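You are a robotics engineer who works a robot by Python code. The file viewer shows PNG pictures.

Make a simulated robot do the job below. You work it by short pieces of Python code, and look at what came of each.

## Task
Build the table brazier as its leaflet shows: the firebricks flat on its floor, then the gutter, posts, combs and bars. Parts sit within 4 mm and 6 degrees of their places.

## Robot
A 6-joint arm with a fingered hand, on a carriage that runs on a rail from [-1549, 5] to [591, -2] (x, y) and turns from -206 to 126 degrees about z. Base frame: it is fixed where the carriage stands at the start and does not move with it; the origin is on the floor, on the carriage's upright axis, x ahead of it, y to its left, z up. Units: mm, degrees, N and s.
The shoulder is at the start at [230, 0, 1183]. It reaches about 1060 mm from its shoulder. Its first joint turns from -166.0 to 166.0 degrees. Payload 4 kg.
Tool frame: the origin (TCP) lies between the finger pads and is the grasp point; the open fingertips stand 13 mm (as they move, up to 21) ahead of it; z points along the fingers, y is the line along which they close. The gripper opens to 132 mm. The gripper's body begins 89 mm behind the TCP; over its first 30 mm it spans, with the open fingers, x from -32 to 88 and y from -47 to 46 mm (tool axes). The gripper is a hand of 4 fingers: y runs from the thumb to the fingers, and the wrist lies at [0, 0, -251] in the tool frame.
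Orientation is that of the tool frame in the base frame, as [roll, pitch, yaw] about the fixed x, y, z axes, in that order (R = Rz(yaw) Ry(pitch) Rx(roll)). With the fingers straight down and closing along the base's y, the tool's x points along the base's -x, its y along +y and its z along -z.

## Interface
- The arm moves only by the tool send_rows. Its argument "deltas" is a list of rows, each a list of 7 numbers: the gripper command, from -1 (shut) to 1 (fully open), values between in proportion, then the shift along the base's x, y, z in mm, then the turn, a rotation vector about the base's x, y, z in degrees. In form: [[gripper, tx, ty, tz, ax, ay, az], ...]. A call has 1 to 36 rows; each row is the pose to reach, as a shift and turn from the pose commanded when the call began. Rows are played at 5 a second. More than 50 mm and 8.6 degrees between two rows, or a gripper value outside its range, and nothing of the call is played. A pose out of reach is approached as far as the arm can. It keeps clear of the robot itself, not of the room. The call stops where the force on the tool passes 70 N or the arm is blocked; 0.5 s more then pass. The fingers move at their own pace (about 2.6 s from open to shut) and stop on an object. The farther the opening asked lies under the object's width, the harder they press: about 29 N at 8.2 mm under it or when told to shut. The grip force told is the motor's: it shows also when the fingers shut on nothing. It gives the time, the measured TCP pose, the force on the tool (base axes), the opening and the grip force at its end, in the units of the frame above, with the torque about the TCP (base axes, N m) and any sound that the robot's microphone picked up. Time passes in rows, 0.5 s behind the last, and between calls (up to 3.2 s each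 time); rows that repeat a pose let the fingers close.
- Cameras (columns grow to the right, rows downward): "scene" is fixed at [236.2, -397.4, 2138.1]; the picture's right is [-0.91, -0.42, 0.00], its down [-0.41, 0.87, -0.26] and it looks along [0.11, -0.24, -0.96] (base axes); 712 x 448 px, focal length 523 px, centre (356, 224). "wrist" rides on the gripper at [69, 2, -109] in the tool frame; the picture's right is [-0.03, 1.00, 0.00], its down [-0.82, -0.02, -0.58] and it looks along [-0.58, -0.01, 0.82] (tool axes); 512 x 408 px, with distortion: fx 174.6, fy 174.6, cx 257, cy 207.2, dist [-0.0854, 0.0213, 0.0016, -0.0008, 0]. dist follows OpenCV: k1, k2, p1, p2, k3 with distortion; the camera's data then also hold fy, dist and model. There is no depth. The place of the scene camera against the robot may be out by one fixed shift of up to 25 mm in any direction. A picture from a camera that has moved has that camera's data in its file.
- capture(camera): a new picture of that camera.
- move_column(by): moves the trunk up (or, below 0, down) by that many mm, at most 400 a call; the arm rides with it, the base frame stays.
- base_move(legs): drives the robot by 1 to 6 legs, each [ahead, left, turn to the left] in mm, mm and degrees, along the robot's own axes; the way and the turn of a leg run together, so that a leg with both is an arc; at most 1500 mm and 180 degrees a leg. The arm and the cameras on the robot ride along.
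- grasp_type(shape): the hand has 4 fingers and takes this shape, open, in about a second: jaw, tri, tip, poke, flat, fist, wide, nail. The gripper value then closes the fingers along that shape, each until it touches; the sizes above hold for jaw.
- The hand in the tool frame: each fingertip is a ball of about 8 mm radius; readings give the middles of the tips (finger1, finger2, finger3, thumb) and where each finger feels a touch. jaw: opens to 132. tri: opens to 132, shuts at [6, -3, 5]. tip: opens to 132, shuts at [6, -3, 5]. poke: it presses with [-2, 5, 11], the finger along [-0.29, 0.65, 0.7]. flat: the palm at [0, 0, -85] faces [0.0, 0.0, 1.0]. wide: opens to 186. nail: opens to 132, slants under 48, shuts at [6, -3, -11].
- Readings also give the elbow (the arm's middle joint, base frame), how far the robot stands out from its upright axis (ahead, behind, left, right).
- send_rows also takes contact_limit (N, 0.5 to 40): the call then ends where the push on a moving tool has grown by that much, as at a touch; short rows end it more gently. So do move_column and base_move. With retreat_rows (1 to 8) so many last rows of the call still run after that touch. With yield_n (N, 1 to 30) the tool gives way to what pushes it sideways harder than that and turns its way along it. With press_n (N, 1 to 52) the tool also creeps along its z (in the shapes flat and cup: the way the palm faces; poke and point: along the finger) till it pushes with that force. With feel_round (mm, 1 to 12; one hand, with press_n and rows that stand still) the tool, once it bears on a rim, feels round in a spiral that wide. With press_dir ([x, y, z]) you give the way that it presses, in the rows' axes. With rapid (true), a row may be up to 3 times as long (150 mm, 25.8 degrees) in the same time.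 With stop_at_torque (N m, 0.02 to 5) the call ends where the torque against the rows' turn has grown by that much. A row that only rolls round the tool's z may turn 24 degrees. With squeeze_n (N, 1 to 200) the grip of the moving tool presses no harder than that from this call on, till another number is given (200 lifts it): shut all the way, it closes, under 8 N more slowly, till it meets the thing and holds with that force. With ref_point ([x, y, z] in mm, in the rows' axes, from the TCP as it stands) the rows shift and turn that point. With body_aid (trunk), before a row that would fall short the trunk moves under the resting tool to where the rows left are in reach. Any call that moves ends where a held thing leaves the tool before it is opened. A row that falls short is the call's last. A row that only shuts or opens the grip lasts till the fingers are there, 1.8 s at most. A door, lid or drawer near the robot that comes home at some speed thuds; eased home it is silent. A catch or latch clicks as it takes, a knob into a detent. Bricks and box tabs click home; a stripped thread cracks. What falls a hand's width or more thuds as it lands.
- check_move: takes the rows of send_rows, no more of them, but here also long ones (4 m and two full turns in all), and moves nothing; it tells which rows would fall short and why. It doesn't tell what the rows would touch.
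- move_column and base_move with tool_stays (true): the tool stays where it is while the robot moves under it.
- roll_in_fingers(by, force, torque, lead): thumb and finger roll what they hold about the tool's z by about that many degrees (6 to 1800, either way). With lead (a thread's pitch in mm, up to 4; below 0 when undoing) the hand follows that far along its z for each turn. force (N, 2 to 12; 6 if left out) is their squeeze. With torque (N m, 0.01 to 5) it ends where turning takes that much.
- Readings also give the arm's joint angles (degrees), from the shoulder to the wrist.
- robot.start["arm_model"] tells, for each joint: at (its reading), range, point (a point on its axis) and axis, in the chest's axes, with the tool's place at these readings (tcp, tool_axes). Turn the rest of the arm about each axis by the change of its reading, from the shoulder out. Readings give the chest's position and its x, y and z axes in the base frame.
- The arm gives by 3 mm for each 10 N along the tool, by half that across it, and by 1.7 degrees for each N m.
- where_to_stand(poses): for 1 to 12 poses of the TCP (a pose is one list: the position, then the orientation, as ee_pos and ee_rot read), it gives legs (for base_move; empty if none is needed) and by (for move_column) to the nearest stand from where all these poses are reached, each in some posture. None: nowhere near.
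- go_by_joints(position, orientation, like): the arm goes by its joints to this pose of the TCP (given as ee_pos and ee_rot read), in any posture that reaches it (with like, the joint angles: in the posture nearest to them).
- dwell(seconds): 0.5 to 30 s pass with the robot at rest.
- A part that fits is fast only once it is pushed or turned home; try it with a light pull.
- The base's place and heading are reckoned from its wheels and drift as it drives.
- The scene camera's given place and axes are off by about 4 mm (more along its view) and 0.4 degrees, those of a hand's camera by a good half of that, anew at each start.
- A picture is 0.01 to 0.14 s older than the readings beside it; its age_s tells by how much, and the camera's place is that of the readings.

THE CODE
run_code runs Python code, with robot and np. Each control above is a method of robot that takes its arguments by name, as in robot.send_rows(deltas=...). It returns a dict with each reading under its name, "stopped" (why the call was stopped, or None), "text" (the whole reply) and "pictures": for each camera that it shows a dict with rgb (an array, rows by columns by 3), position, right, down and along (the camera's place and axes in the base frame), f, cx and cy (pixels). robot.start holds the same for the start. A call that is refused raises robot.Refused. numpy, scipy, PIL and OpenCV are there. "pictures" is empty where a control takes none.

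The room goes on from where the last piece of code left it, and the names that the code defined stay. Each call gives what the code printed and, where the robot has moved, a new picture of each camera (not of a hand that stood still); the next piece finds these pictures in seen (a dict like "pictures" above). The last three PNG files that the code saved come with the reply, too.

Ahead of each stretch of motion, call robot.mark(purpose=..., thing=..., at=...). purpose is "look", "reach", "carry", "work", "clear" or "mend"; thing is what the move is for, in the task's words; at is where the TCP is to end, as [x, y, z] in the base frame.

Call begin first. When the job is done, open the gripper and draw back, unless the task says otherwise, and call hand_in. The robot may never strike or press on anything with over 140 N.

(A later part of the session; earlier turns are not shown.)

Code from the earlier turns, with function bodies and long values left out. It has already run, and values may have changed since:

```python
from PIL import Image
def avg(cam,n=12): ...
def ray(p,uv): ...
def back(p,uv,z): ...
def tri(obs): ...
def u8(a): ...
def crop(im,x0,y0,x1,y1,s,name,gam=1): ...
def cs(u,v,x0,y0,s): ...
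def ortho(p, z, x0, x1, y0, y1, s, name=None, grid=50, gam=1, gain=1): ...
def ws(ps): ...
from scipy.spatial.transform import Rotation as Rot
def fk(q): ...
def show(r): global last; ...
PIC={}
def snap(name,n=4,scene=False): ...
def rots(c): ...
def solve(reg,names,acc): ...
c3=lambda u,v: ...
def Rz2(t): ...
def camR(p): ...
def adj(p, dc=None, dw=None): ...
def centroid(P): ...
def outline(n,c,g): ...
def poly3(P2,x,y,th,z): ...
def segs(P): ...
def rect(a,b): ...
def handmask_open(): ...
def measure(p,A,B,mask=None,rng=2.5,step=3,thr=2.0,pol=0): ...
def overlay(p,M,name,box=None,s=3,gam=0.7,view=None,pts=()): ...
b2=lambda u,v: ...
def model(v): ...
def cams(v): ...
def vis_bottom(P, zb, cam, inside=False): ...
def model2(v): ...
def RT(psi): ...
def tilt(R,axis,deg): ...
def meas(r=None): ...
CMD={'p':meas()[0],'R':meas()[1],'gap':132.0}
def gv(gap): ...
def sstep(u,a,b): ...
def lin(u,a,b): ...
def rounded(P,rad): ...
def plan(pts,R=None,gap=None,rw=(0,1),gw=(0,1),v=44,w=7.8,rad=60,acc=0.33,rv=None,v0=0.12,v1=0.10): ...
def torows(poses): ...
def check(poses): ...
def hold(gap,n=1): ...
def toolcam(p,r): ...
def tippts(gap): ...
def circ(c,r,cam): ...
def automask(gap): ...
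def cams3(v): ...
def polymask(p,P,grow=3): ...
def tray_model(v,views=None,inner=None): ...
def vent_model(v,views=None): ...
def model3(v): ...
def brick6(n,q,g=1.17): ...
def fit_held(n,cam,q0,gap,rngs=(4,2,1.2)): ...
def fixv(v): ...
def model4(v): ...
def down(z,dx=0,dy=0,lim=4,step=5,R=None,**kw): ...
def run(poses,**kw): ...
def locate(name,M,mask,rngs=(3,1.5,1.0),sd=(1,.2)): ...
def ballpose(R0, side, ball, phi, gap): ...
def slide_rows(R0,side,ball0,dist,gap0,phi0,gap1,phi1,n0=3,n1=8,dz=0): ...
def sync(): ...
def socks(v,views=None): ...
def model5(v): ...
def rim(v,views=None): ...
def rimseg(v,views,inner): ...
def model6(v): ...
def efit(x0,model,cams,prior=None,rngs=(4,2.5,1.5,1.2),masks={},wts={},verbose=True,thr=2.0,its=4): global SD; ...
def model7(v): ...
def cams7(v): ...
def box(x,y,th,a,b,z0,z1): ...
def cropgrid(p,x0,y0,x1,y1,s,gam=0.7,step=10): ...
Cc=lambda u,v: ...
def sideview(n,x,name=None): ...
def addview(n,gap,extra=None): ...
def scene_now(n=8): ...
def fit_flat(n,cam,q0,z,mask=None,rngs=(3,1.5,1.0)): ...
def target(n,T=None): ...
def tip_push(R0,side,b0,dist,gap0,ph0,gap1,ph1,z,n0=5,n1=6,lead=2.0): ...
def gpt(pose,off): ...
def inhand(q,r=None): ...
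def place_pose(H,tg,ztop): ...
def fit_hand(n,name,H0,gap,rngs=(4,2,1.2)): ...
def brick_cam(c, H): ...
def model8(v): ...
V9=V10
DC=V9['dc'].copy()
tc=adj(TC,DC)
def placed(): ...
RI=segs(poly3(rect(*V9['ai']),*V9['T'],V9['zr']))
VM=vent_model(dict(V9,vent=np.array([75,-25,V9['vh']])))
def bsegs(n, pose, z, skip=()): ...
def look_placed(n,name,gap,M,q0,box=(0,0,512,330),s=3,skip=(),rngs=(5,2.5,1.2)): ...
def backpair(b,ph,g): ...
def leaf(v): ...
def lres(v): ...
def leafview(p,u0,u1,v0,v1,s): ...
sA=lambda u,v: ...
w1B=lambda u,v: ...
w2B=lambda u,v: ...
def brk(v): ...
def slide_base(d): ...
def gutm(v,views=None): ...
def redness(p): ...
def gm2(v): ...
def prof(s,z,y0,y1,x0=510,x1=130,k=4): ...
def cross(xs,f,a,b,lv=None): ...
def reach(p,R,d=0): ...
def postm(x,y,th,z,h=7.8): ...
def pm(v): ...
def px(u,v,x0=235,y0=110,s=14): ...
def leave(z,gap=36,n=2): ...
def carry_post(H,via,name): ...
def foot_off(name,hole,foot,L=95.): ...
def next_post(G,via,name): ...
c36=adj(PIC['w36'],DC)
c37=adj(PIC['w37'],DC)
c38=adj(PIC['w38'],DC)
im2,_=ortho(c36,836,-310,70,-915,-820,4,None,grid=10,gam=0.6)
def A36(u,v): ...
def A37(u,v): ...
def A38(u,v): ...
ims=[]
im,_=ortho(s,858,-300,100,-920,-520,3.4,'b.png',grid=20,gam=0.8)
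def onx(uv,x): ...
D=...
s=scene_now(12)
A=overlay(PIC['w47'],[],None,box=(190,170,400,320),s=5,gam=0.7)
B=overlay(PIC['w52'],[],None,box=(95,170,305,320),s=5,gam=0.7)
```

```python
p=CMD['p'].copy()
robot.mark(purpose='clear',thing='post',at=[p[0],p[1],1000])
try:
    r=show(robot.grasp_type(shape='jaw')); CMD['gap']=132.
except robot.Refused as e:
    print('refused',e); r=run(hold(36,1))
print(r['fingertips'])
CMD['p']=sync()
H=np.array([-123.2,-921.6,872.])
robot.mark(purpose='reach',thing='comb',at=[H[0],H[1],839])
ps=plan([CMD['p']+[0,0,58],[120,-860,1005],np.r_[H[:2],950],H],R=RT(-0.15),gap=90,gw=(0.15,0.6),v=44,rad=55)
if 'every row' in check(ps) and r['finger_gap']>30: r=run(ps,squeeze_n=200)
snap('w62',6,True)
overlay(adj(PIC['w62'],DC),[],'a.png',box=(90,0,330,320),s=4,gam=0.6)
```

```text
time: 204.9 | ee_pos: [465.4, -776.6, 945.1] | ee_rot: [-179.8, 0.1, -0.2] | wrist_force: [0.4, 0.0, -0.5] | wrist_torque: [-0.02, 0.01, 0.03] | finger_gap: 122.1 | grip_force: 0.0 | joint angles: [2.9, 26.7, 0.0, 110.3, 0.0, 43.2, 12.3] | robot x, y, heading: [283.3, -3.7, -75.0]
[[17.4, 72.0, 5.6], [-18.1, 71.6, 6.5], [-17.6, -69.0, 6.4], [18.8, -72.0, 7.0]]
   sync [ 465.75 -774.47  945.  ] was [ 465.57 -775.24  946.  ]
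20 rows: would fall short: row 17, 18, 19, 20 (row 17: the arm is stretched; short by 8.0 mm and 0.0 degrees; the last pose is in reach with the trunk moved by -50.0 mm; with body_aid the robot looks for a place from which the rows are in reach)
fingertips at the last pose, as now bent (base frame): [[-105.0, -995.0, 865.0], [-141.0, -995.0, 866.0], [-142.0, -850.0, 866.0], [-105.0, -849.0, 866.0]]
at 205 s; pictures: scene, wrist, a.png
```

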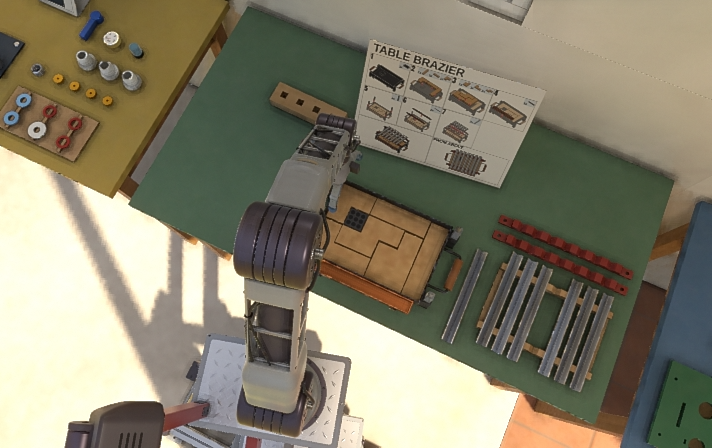

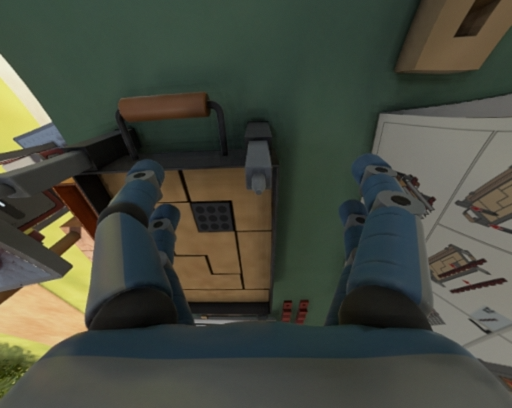

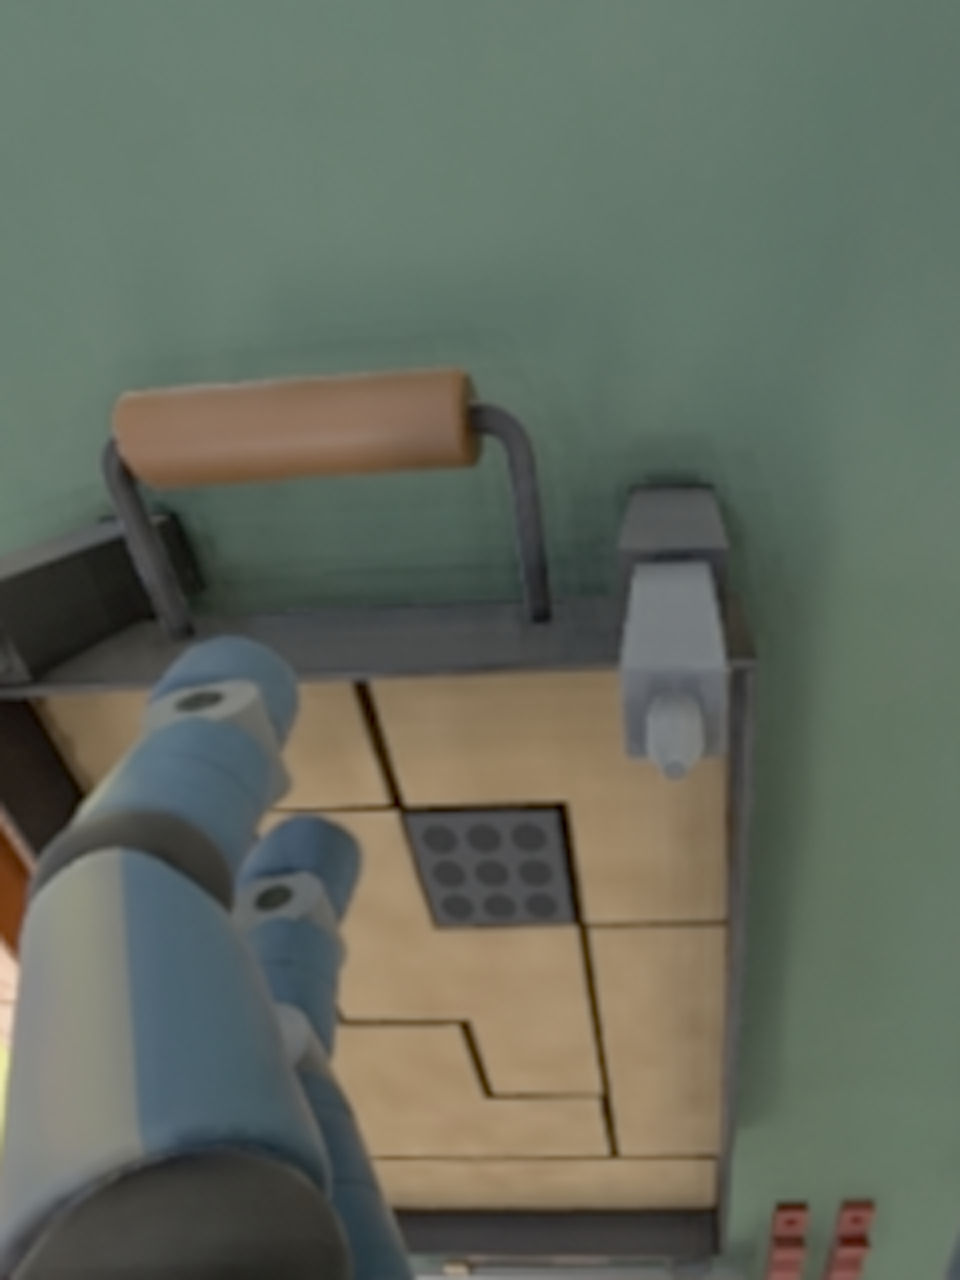

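```python
H=np.array([-123.2,-921.6,872.])
robot.mark(purpose='reach',thing='comb',at=[H[0],H[1],839])
r=slide_base(-150)
snap('w62b',4,True)
ps=plan([[235,-835,1003],[60,-890,995],np.r_[H[:2],935],H],R=RT(-0.15),gap=90,gw=(0.15,0.6),v=44,rad=55)
for q in ps: print(np.round(q[0]),round(q[2]),end=' ')
if 'every row' in check(ps): r=run(ps,squeeze_n=200)
snap('w63',6,True)
overlay(adj(PIC['w63'],DC),[],'a.png',box=(90,0,330,320),s=4,gam=0.6)
```

```text
time: 206.6 | ee_pos: [314.8, -773.9, 945.7] | ee_rot: [-179.8, 0.0, -0.2] | wrist_force: [0.4, 0.4, 0.5] | wrist_torque: [0.0, 0.01, 0.0] | finger_gap: 131.4 | grip_force: 0.0 | joint angles: [2.9, 26.6, 0.0, 110.4, 0.0, 43.1, 12.3] | robot x, y, heading: [134.6, 1.7, -75.0]
   sync [ 316.08 -773.37  945.25] was [ 317.05 -769.07  945.  ]
[ 308. -779.  951.] 132 [ 291. -793.  963.] 132 [ 265. -812.  981.] 132 [ 231. -832.  996.] 126 [ 193. -848. 1001.] 119 [ 153. -861.  999.] 112 [ 113. -873.  997.] 104 [  73. -885.  994.] 97 [  33. -894.  985.] 90 [  -6. -901.  973.] 90 [ -45. -908.  960.] 90 [ -84. -915.  947.] 90 [-111. -920.  924.] 90 [-121. -921.  899.] 90 [-123. -922.  881.] 90 [-123. -922.  872.] 90 16 rows: every row is in reach
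fingertips at the last pose, as now bent (base frame): [[-106.0, -996.0, 867.0], [-142.0, -996.0, 867.0], [-141.0, -848.0, 866.0], [-104.0, -848.0, 867.0]]
time: 210.1 | ee_pos: [-123.7, -922.8, 873.1] | ee_rot: [-179.8, 0.0, -0.2] | wrist_force: [-0.4, -0.5, 0.5] | wrist_torque: [0.02, 0.02, 0.0] | finger_gap: 89.7 | grip_force: 0.0 | joint angles: [42.1, 58.1, 0.0, 61.3, -0.1, 60.7, -26.9] | joints allow a turn about the tool's z of: [200.0, -140.0] | robot x, y, heading: [134.1, -0.1, -75.1]
   cmd [-123.2 -921.6  872. ] off [-0.5 -1.2  1.1] tips [[17.8, 52.7, 6.3], [-17.8, 51.9, 4.7], [-17.4, -51.5, 6.0], [18.4, -52.6, 5.5]]
at 210 s; pictures: scene, wrist, a.png
```

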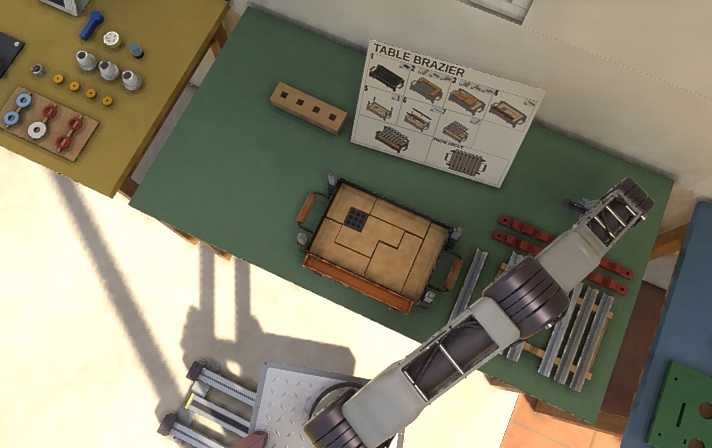

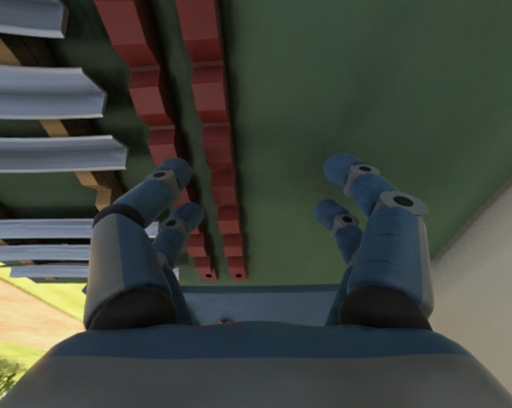

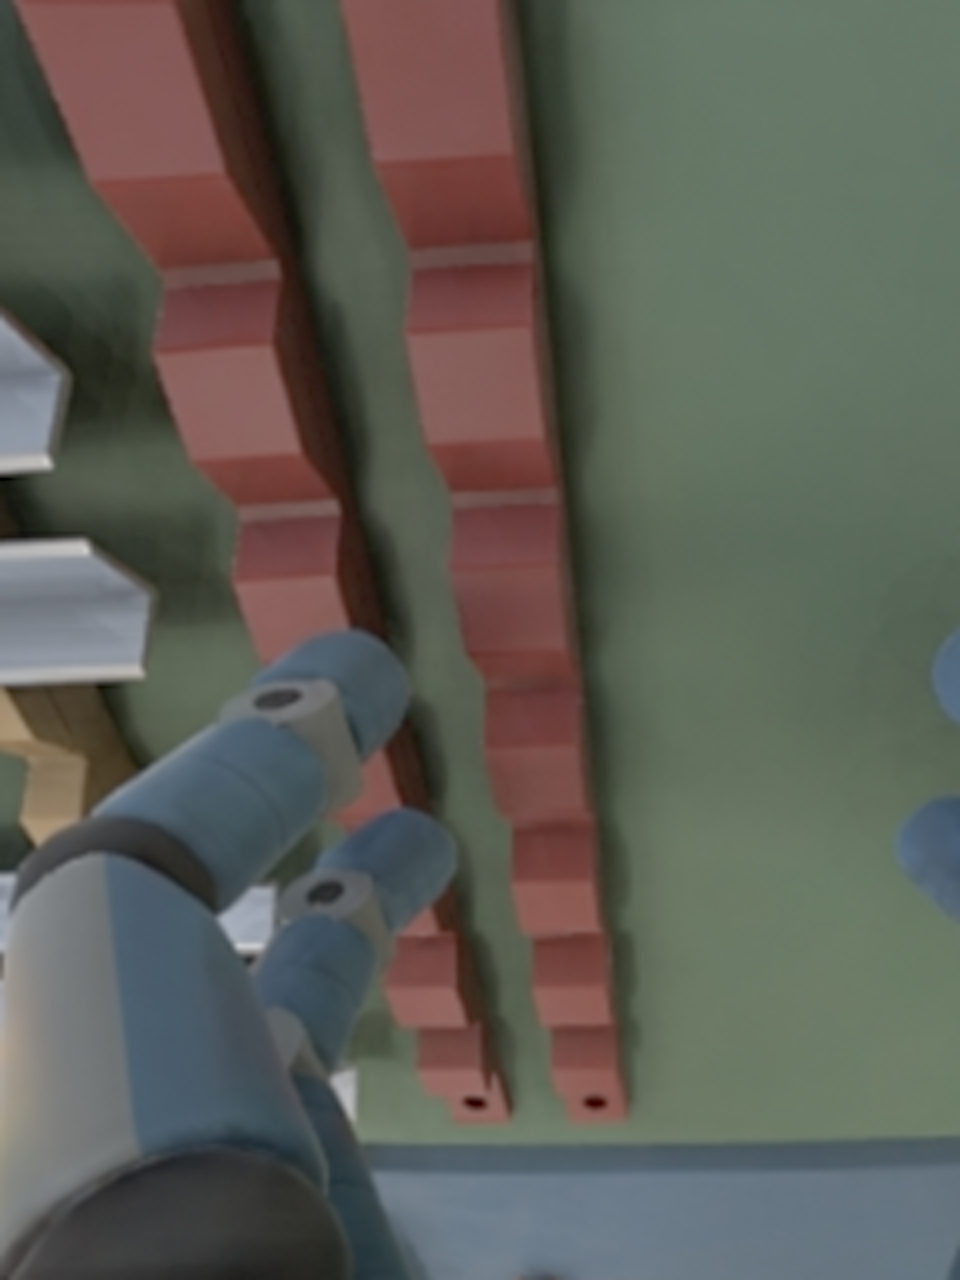

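```python
c63=adj(PIC['w63'],DC); Z0=(np.zeros(3),Rot.identity())
print(brick_cam(c63,Z0)[0])
def combm(q,v,far=True):
    # q: x,y,yaw,z of tooth tops ; tooth top rectangles and notch floors
    S=[]; x,y,th,z=q
    for k in range(8):
        cx=-140+40*k; a0,a1=cx-v['a'],cx+v['a']
        if k==0: a0=-v['e']
        if k==7: a1=v['e']
        S+=segs(poly3(np.array([[a0,-v['b']],[a1,-v['b']],[a1,v['b']],[a0,v['b']]]),x,y,th,z))
    return S
def cm(v): return combm(np.r_[v['q1'],v['z']],v)+combm(np.r_[v['q2'],v['z']],v)
mask=automask(90)
VC=efit(dict(q1=[-123.2,-845.3,-0.1],q2=[-123.2,-890.4,-0.1],z=836.,a=9.,b=11.8,e=147.),cm,lambda v:{'c':c63},dict(z=(836,.7),e=(147,.5)),rngs=(2.5,1.5,1),masks={'c':mask})
overlay(c63,cm(VC),'a.png',box=(90,0,330,320),s=4,gam=0.6)
im,_=ortho(c63,836,-310,-10,-915,-790,4.5,'b.png',grid=10,gam=0.6)
```

```text
[-123.81 -921.13  872.53 -179.85    0.06   -0.33]
{'c': (243, 0.17)}
  q1 [-122.33, -845.76, -0.57] +- [0.1, 0.2, 0.1]
  q2 [-122.56, -890.08, -0.21] +- [0.1, 0.1, 0.1]
  z 836.99 +- 0.2
  a 9.44 +- 0.1
  b 12.17 +- 0.1
  e 146.82 +- 0.4
at 210 s; pictures: a.png, b.png
```

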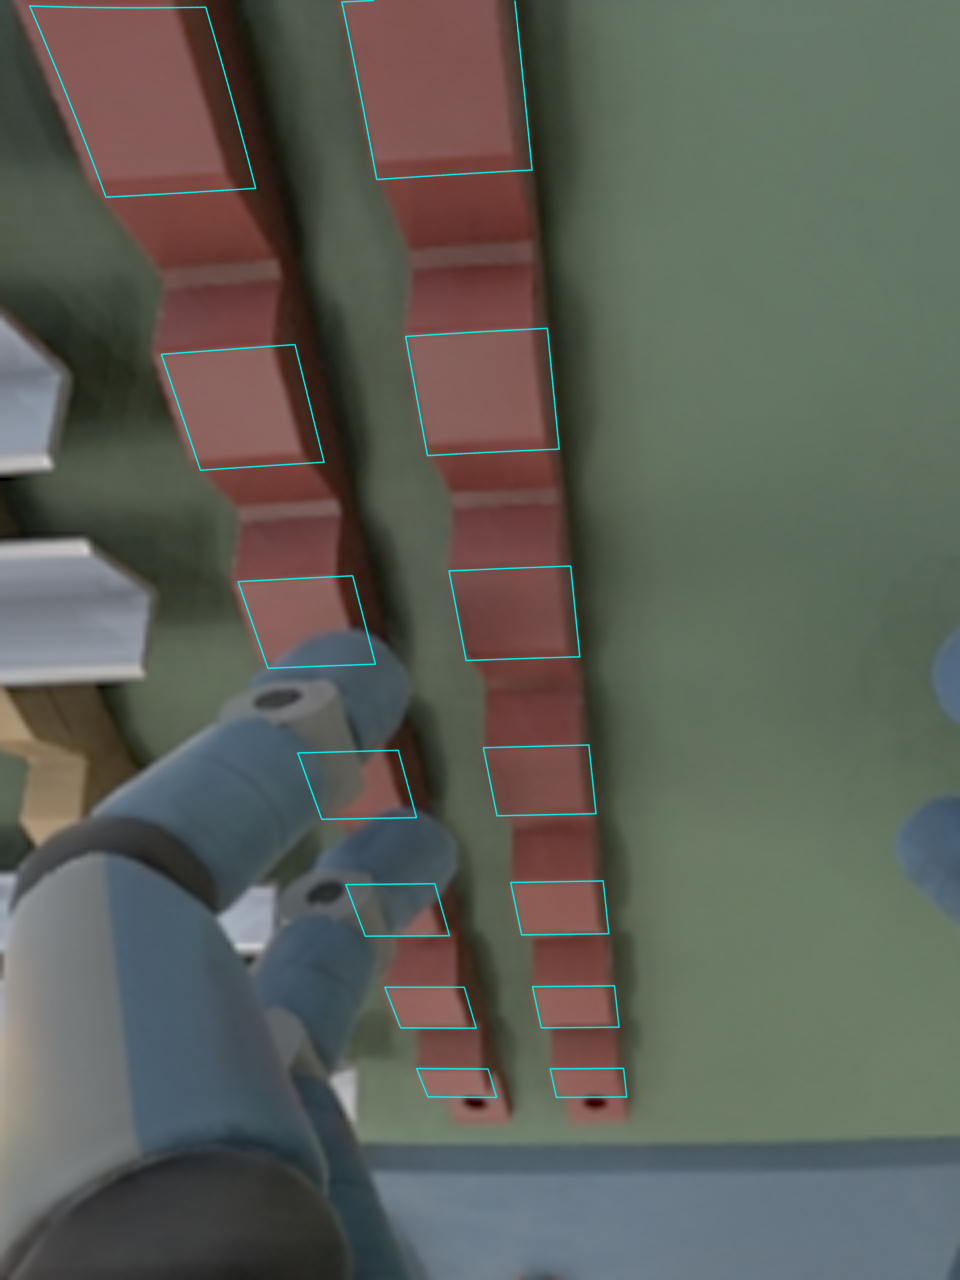

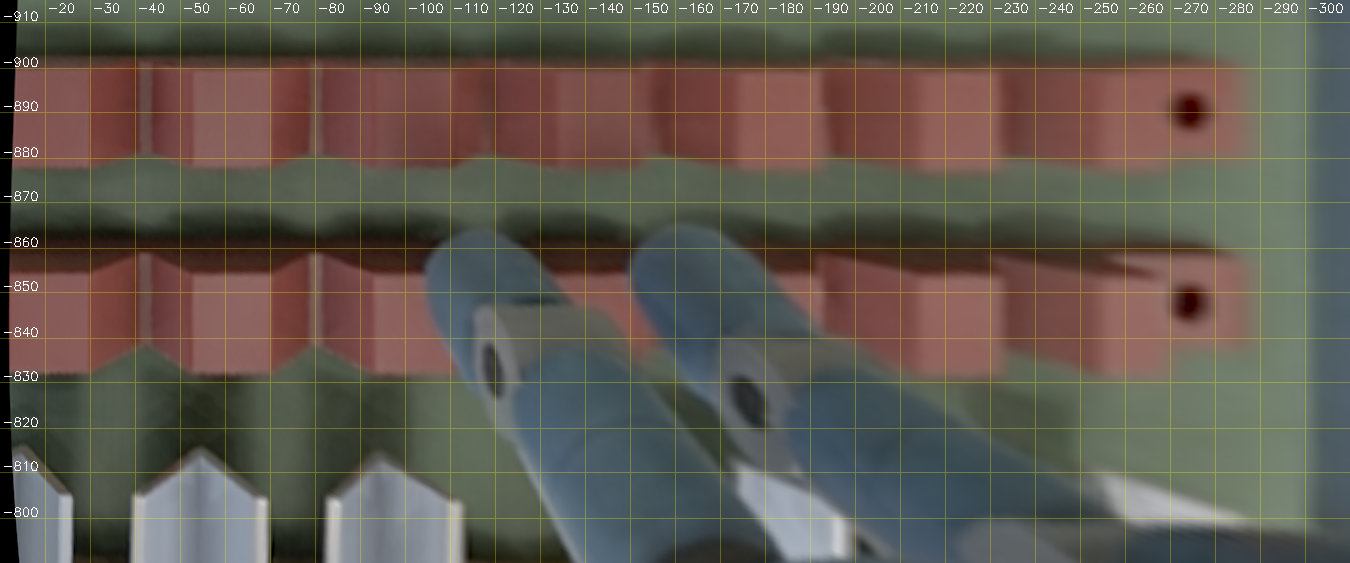

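```python
r=down(838.3,dx=1.3,dy=1.0,lim=4,step=6)
snap('w64',3)
if not r['stopped'] or r['ee_pos'][2]<840.5:
    r=run(hold(12,2),squeeze_n=22)
snap('w65',4,True)
A=overlay(PIC['w64'],[],None,box=(130,0,330,320),s=3.5,gam=0.6);B=overlay(PIC['w65'],[],None,box=(130,0,330,320),s=3.5,gam=0.6)
Image.fromarray(np.hstack([A,B])).save('a.png')
```

```text
time: 211.9 | ee_pos: [-123.2, -921.0, 838.3] | ee_rot: [-179.9, 0.1, -0.2] | wrist_force: [0.3, 1.0, -0.7] | wrist_torque: [0.04, -0.01, -0.03] | finger_gap: 89.7 | grip_force: 0.0 | joint angles: [42.1, 60.2, 0.0, 62.4, -0.1, 57.4, -26.8] | joints allow a turn about the tool's z of: [200.0, -140.0] | robot x, y, heading: [134.1, -0.1, -75.1]
   cmd [-121.9 -920.6  838.3] off [-1.3 -0.4  0. ] tips [[17.8, 52.7, 6.3], [-17.8, 51.9, 4.7], [-17.4, -51.5, 6.0], [18.4, -52.6, 5.5]]
time: 213.2 | ee_pos: [-123.2, -921.0, 838.4] | ee_rot: [-179.9, 0.1, -0.2] | wrist_force: [0.2, 0.7, 0.5] | mean force: [-0.06, 0.35, -0.11] | wrist_torque: [0.01, 0.02, 0.02] | finger_gap: 60.6 | grip_force: 0.1 | joint angles: [42.1, 60.2, 0.0, 62.4, -0.1, 57.4, -26.8] | joints allow a turn about the tool's z of: [200.0, -140.0] | robot x, y, heading: [134.1, -0.1, -75.1]
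   cmd [-121.9 -920.6  838.3] off [-1.3 -0.4  0.1] tips [[18.0, 19.9, 6.3], [-18.3, 19.0, 6.9], [-17.8, -45.3, 5.7], [18.8, -51.8, 5.7]]
at 213 s; pictures: scene, wrist, a.png
```

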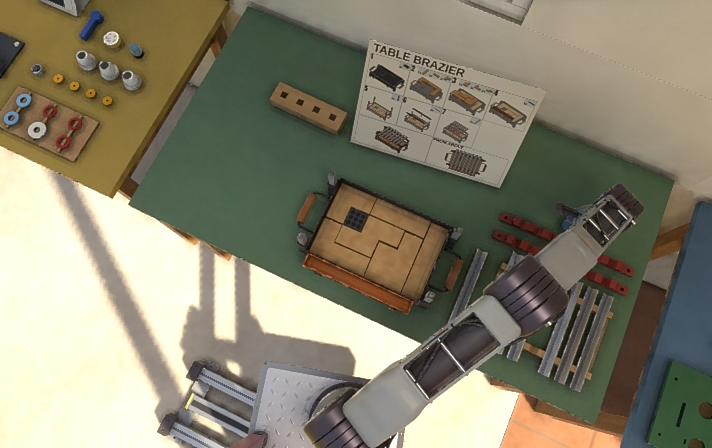

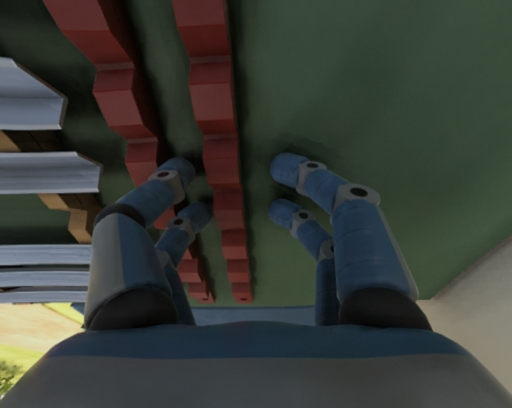

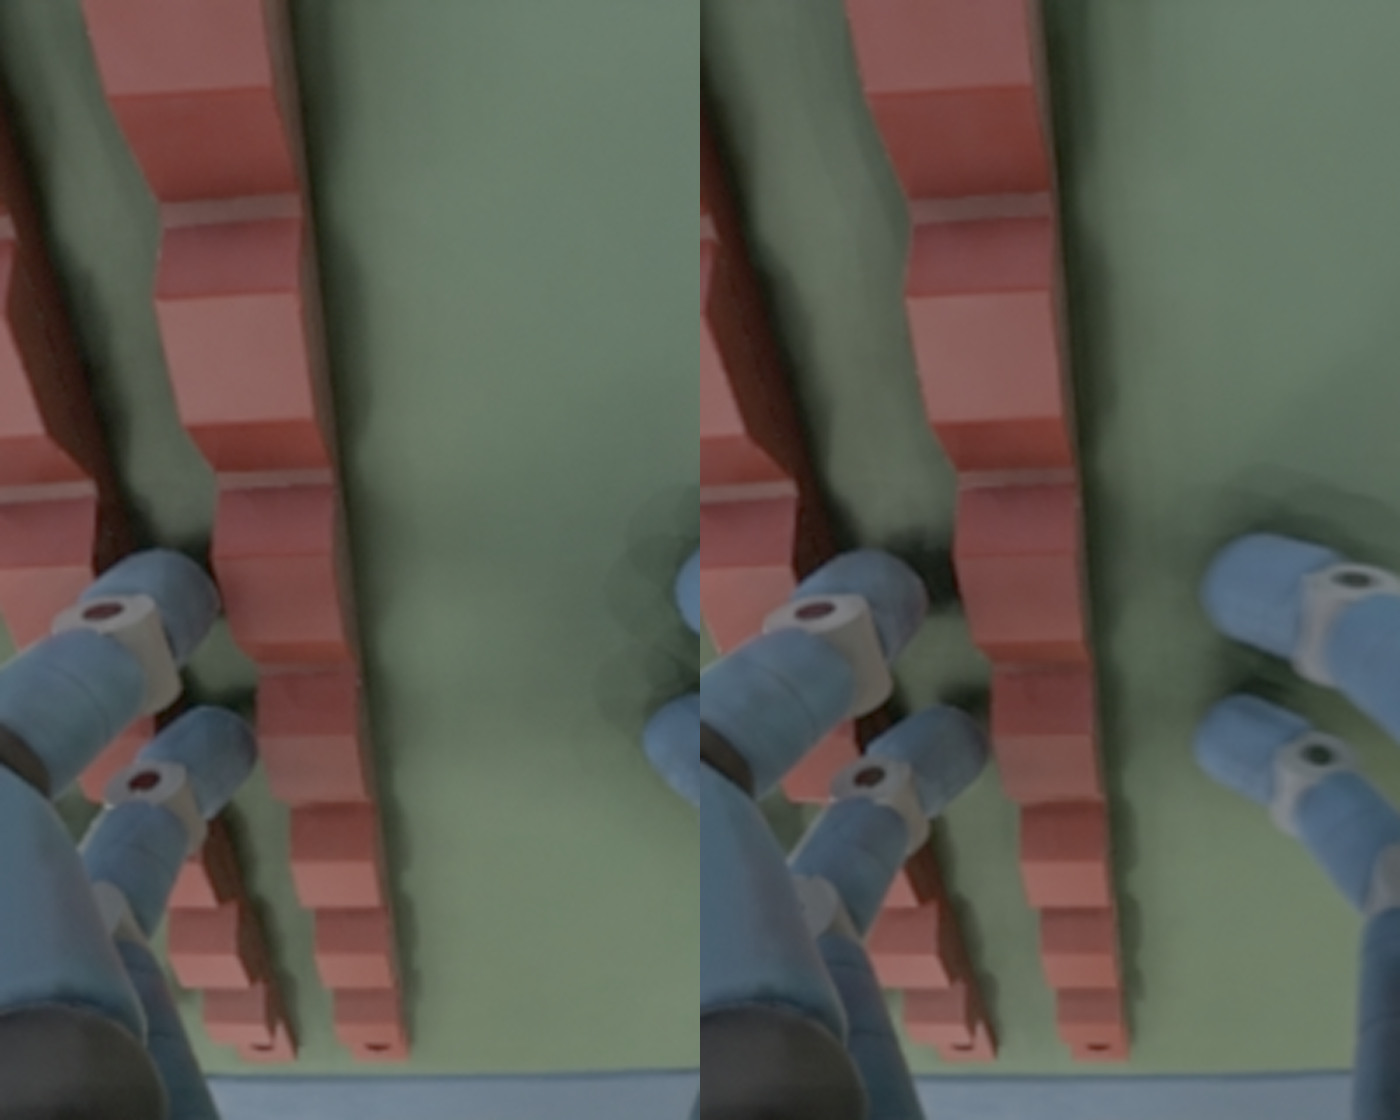

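```python
r=run(hold(12,3),squeeze_n=22)
print(r['fingertips'])
snap('w66',4,True)
overlay(PIC['w66'],[],'a.png',box=(130,0,330,320),s=3.5,gam=0.6)
```

```text
time: 214.5 | ee_pos: [-123.2, -920.9, 838.2] | ee_rot: [-179.8, 0.0, -0.2] | wrist_force: [-0.3, 0.6, -0.2] | mean force: [-0.05, 0.88, -0.06] | wrist_torque: [0.0, -0.02, -0.05] | finger_gap: 36.5 | grip_force: 22.3 | touch: [[17.4, -4.9, -1.2], [-18.8, -3.9, -0.1], [-17.7, -26.0, 4.0], [19.5, -26.8, 4.2]] | joint angles: [42.1, 60.3, 0.0, 62.3, -0.1, 57.5, -26.8] | joints allow a turn about the tool's z of: [200.0, -140.0] | robot x, y, heading: [134.1, -0.1, -75.1]
   cmd [-121.9 -920.6  838.3] off [-1.3 -0.3 -0.1] tips [[18.3, 0.3, -0.8], [-18.3, 0.6, -1.3], [-17.8, -31.2, 4.0], [19.0, -31.2, 3.6]]
[[18.3, 0.3, -0.8], [-18.3, 0.6, -1.3], [-17.8, -31.2, 4.0], [19.0, -31.2, 3.6]]
at 215 s; pictures: scene, wrist, a.png
```

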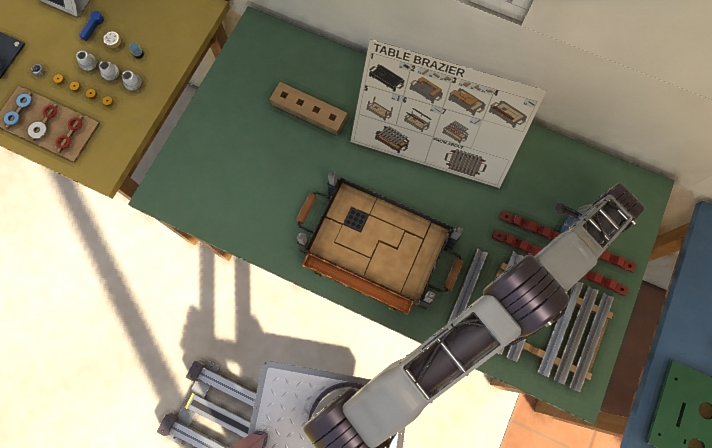

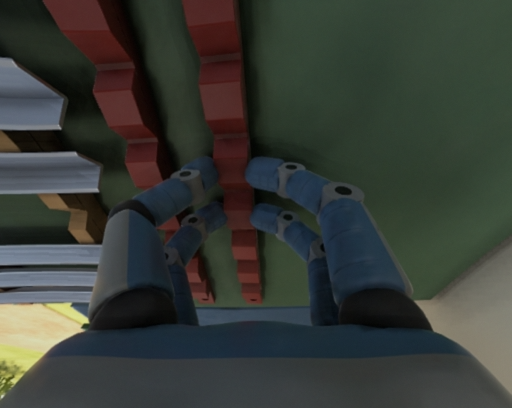

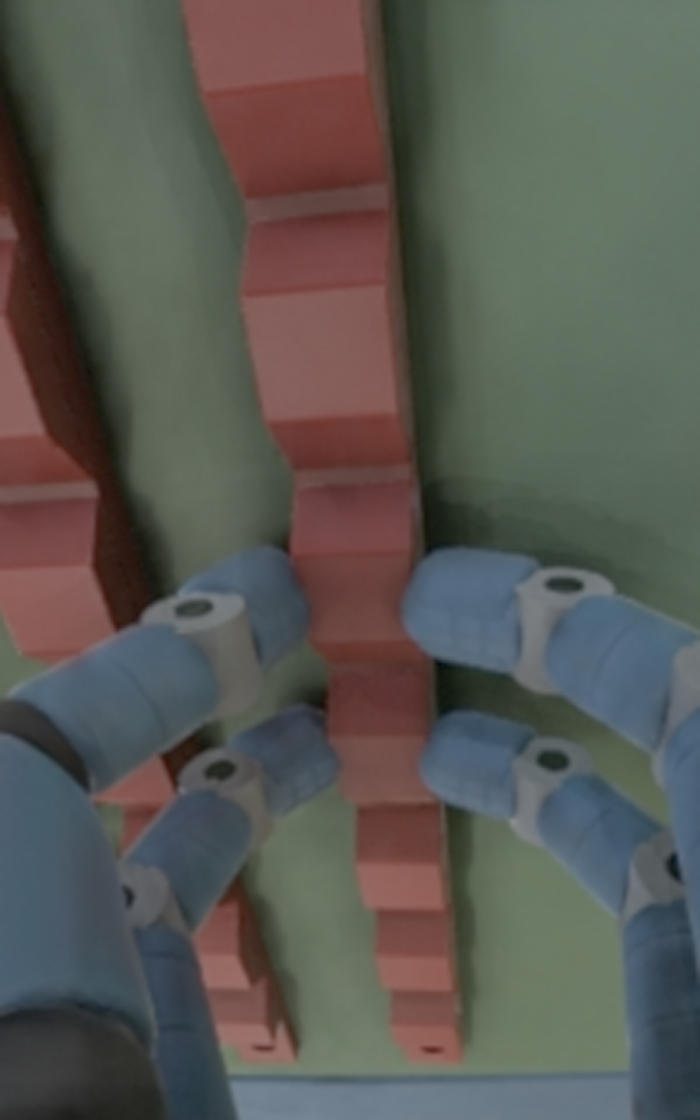

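```python
p=CMD['p']+[0.8,15.4,0]
robot.mark(purpose='mend',thing='comb',at=p.tolist())
r=run(hold(46,1)+[(CMD['p']+[0.4,7,0],CMD['R'],46),(p,CMD['R'],42),(p,CMD['R'],40)])
snap('w67',4)
c67=adj(PIC['w67'],DC); print(brick_cam(c67,Z0)[0])
im,_=ortho(c67,837.5,-310,-10,-940,-840,4.5,'b.png',grid=10,gam=0.6)
```

```text
time: 216.9 | ee_pos: [-122.1, -905.1, 839.3] | ee_rot: [-179.9, 0.1, -0.2] | wrist_force: [1.0, -0.7, 0.9] | wrist_torque: [-0.02, 0.01, 0.01] | finger_gap: 39.0 | grip_force: 0.1 | joint angles: [42.6, 58.1, 0.0, 66.9, -0.1, 55.1, -27.3] | joints allow a turn about the tool's z of: [200.0, -140.0] | robot x, y, heading: [134.1, -0.1, -75.1]
   cmd [-121.1 -905.2  838.3] off [-1.   0.1  1. ] tips [[17.8, 26.8, 5.2], [-18.2, 27.4, 4.4], [-18.2, -27.1, 5.4], [18.8, -27.4, 5.6]]
[-121.29 -904.16  839.32 -179.91    0.05   -0.31]
at 217 s; pictures: scene, wrist, b.png
```

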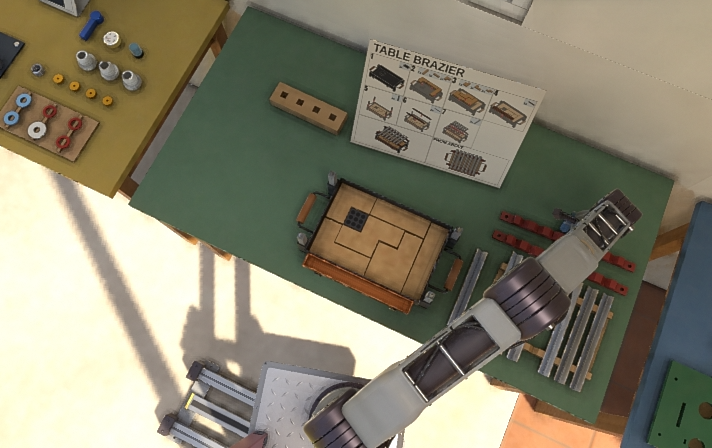

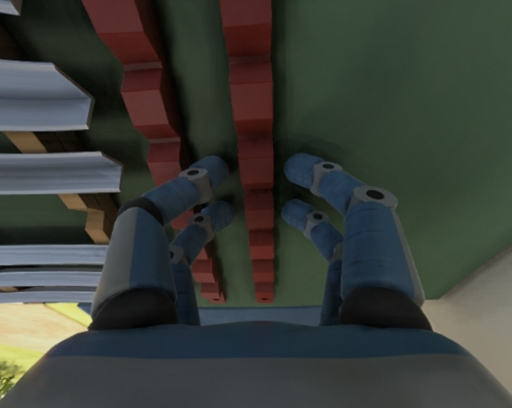

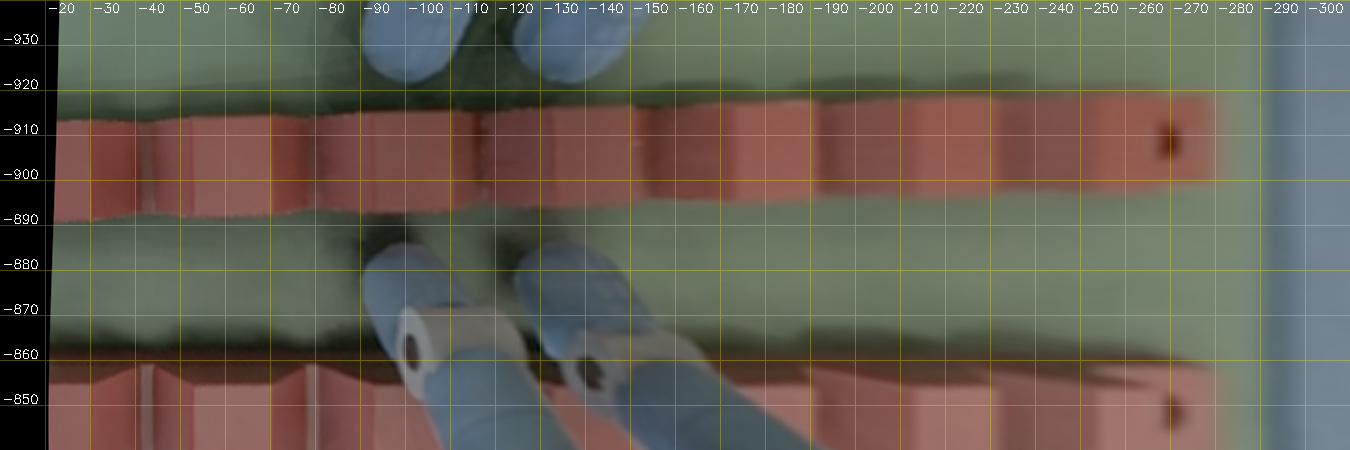

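```python
p=CMD['p']+[-0.5,-0.5,-1.0]
robot.mark(purpose='reach',thing='comb',at=p.tolist())
r=run([(p,RT(1.4),30),(p,RT(1.4),12),(p,RT(1.4),12)],squeeze_n=22)
if r['grip_force']<18: r=run(hold(12,2),squeeze_n=22)
snap('w68',4); print(r['fingertips'])
c68=adj(PIC['w68'],DC); print(brick_cam(c68,Z0)[0])
im,_=ortho(c68,837.5,-310,-10,-940,-840,4.5,'b.png',grid=10,gam=0.6)
# where the brazier and its posts are in this stand's coordinates
mask=automask(132)
M=placed()+RI+VM
v=efit(dict(d=np.zeros(6)),lambda v:M,lambda v:{'c':adj(PIC['w62b'],DC,v['d'])},dict(d=(np.r_[-1.5,-1,0,0,0,0],[2]*3+[.2]*3)),rngs=(3,2,1.5,1),masks={'c':mask})
c62=adj(PIC['w62b'],DC,v['d']); print(brick_cam(c62,Z0)[0], brick_cam(adj(PIC['w62b'],DC),Z0)[0])
overlay(c62,M+socks(V9),'a.png',s=3)
```

```text
time: 218.7 | ee_pos: [-122.3, -906.4, 837.5] | ee_rot: [-179.7, 0.1, 1.4] | wrist_force: [0.4, 0.3, -0.2] | mean force: [0.0, 0.24, -0.11] | wrist_torque: [0.02, 0.0, 0.04] | finger_gap: 19.6 | grip_force: 22.3 | touch: [[17.7, 11.2, 4.1], [-18.3, 11.1, 3.6], [-17.4, -10.7, 3.7], [18.3, -10.3, 4.7]] | joint angles: [42.6, 58.3, 0.0, 66.7, -0.2, 55.1, -28.8] | joints allow a turn about the tool's z of: [200.0, -140.0] | robot x, y, heading: [134.1, -0.1, -75.1]
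   cmd [-121.6 -905.7  837.3] off [-0.7 -0.7  0.2] tips [[18.8, 16.0, 4.4], [-18.1, 16.1, 5.1], [-18.2, -15.9, 3.6], [19.3, -16.4, 3.7]]
[[18.8, 16.0, 4.4], [-18.1, 16.1, 5.1], [-18.2, -15.9, 3.6], [19.3, -16.4, 3.7]]
[-123.24 -905.87  838.78 -179.9     0.27    1.2 ]
{'c': (736, 0.29)}
  d [-0.6, 2.15, 0.64, -0.39, 0.06, 0.05] +- [0.2, 0.2, 0.2, 0.1, 0.1, 0.0]
[ 315.25 -772.52  945.47  179.72    0.08   -0.19] [ 315.97 -773.91  944.78 -179.9     0.02   -0.25]
at 219 s; pictures: scene, wrist, b.png, a.png
```

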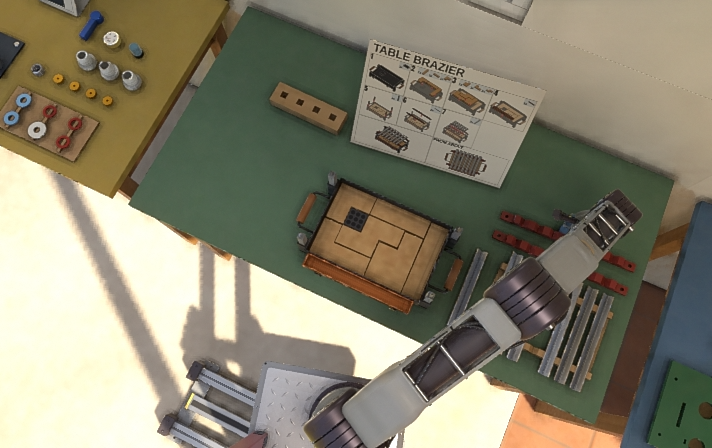

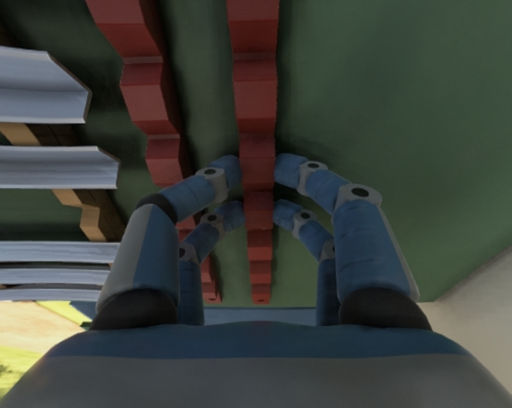

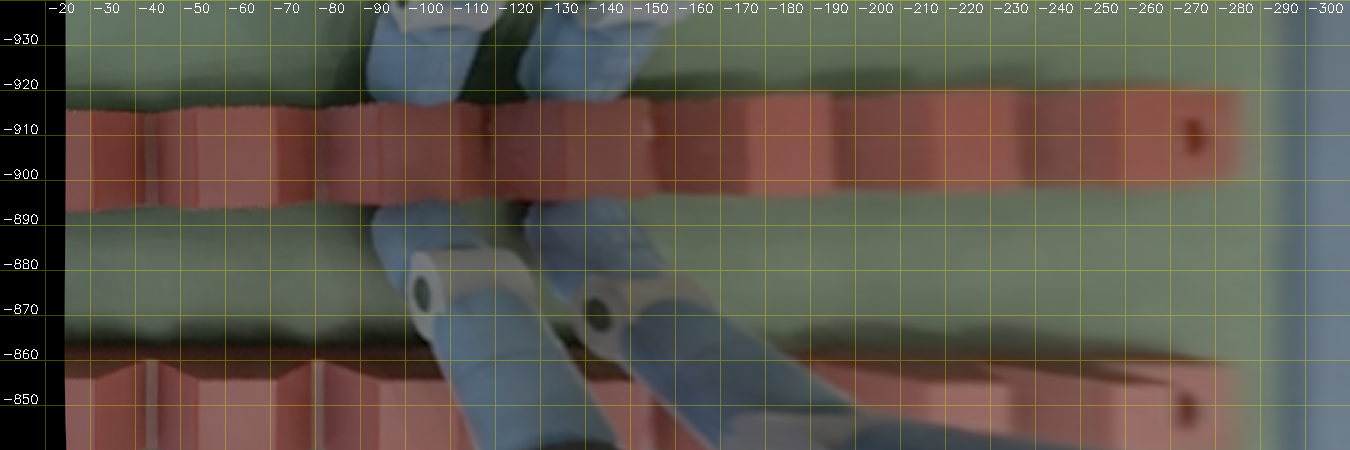

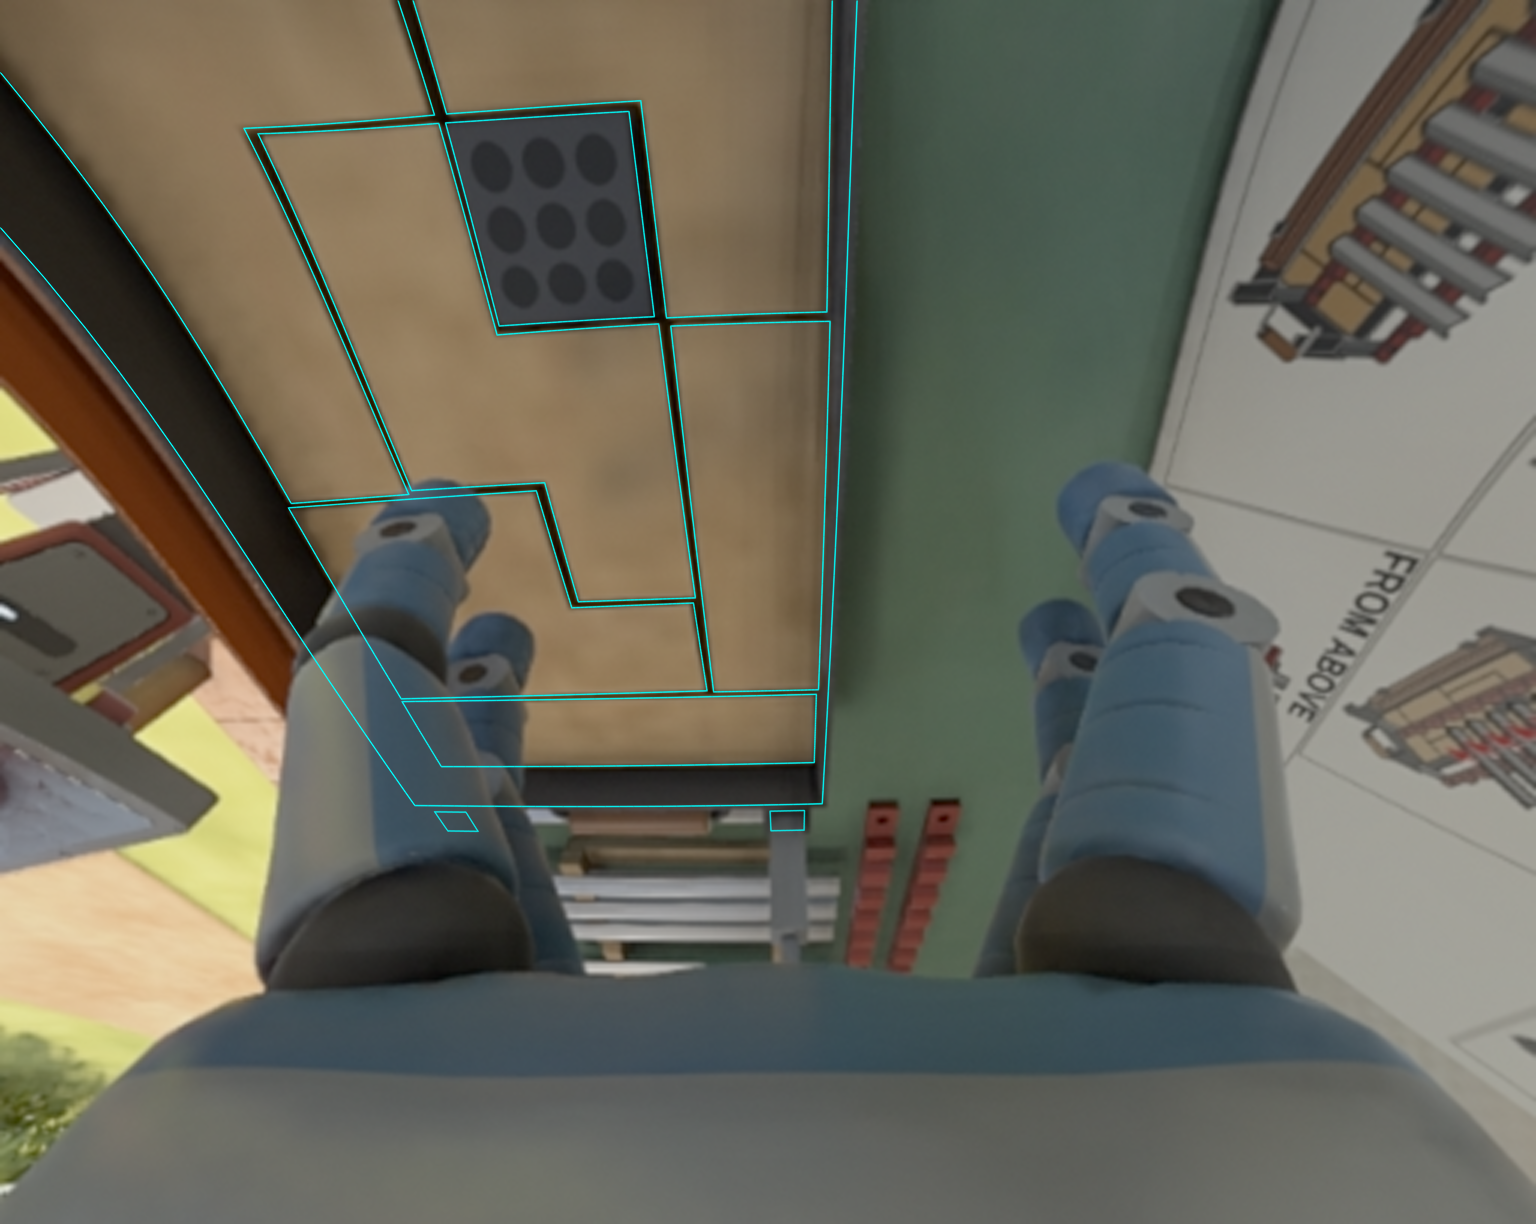

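```python
H=np.array([319.3,-606.6,992.])
robot.mark(purpose='carry',thing='comb',at=[H[0],H[1],968])
p0=CMD['p']
ps=plan([p0+[4,4,120],[-55,-835,1015],[275,-632,1015],H],R=RT(-0.15),v=40,rad=70,rw=(0.1,0.7),acc=0.25)
for q in ps: print(np.round(q[0]),end=' ')
if 'every row' in check(ps): r=run(ps)
PIC['w69']=avg('wrist',10)[0]; PIC['w69_s']=avg('scene',10)[0]
overlay(PIC['w69'],[],'a.png',box=(200,200,320,330),s=8,gam=0.6)
crop(PIC['w69_s']['rgb'],280,160,480,340,6,'b.png',0.7)
```

```text
[-121. -905.  847.] [-121. -905.  865.] [-120. -904.  893.] [-115. -899.  929.] [-103. -886.  964.] [ -83. -865.  989.] [ -57. -842. 1004.] [ -27. -819. 1013.] [   5. -798. 1015.] [  38. -778. 1015.] [  71. -758. 1015.] [ 104. -737. 1015.] [ 137. -717. 1015.] [ 170. -697. 1015.] [ 202. -677. 1015.] [ 235. -657. 1014.] [ 263. -640. 1011.] [ 286. -626. 1005.] [ 303. -616. 1000.] [ 314. -610.  995.] [ 319. -607.  992.] 21 rows: every row is in reach
fingertips at the last pose, as now bent (base frame): [[337.0, -623.0, 988.0], [301.0, -623.0, 987.0], [301.0, -591.0, 988.0], [338.0, -591.0, 988.0]]
time: 223.8 | ee_pos: [319.0, -607.5, 992.1] | ee_rot: [-179.7, -0.1, -0.1] | wrist_force: [0.6, 0.2, -2.3] | wrist_torque: [0.01, 0.01, 0.01] | finger_gap: 19.7 | grip_force: 22.4 | touch: [[17.9, 11.1, 3.2], [-18.2, 10.7, 4.7], [-18.3, -11.3, 3.6], [18.2, -10.6, 4.3]] | joint angles: [-3.2, 4.9, 0.0, 134.3, 0.3, 41.1, 18.2] | joints allow a turn about the tool's z of: [150.0, -190.0] | robot x, y, heading: [134.1, -0.1, -75.1]
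   cmd [ 319.3 -606.6  992. ] off [-0.3 -0.9  0.1] tips [[18.8, 16.0, 4.4], [-17.6, 16.0, 4.6], [-18.2, -15.9, 3.6], [19.3, -16.4, 3.7]]
at 224 s; pictures: scene, wrist, a.png, b.png
```

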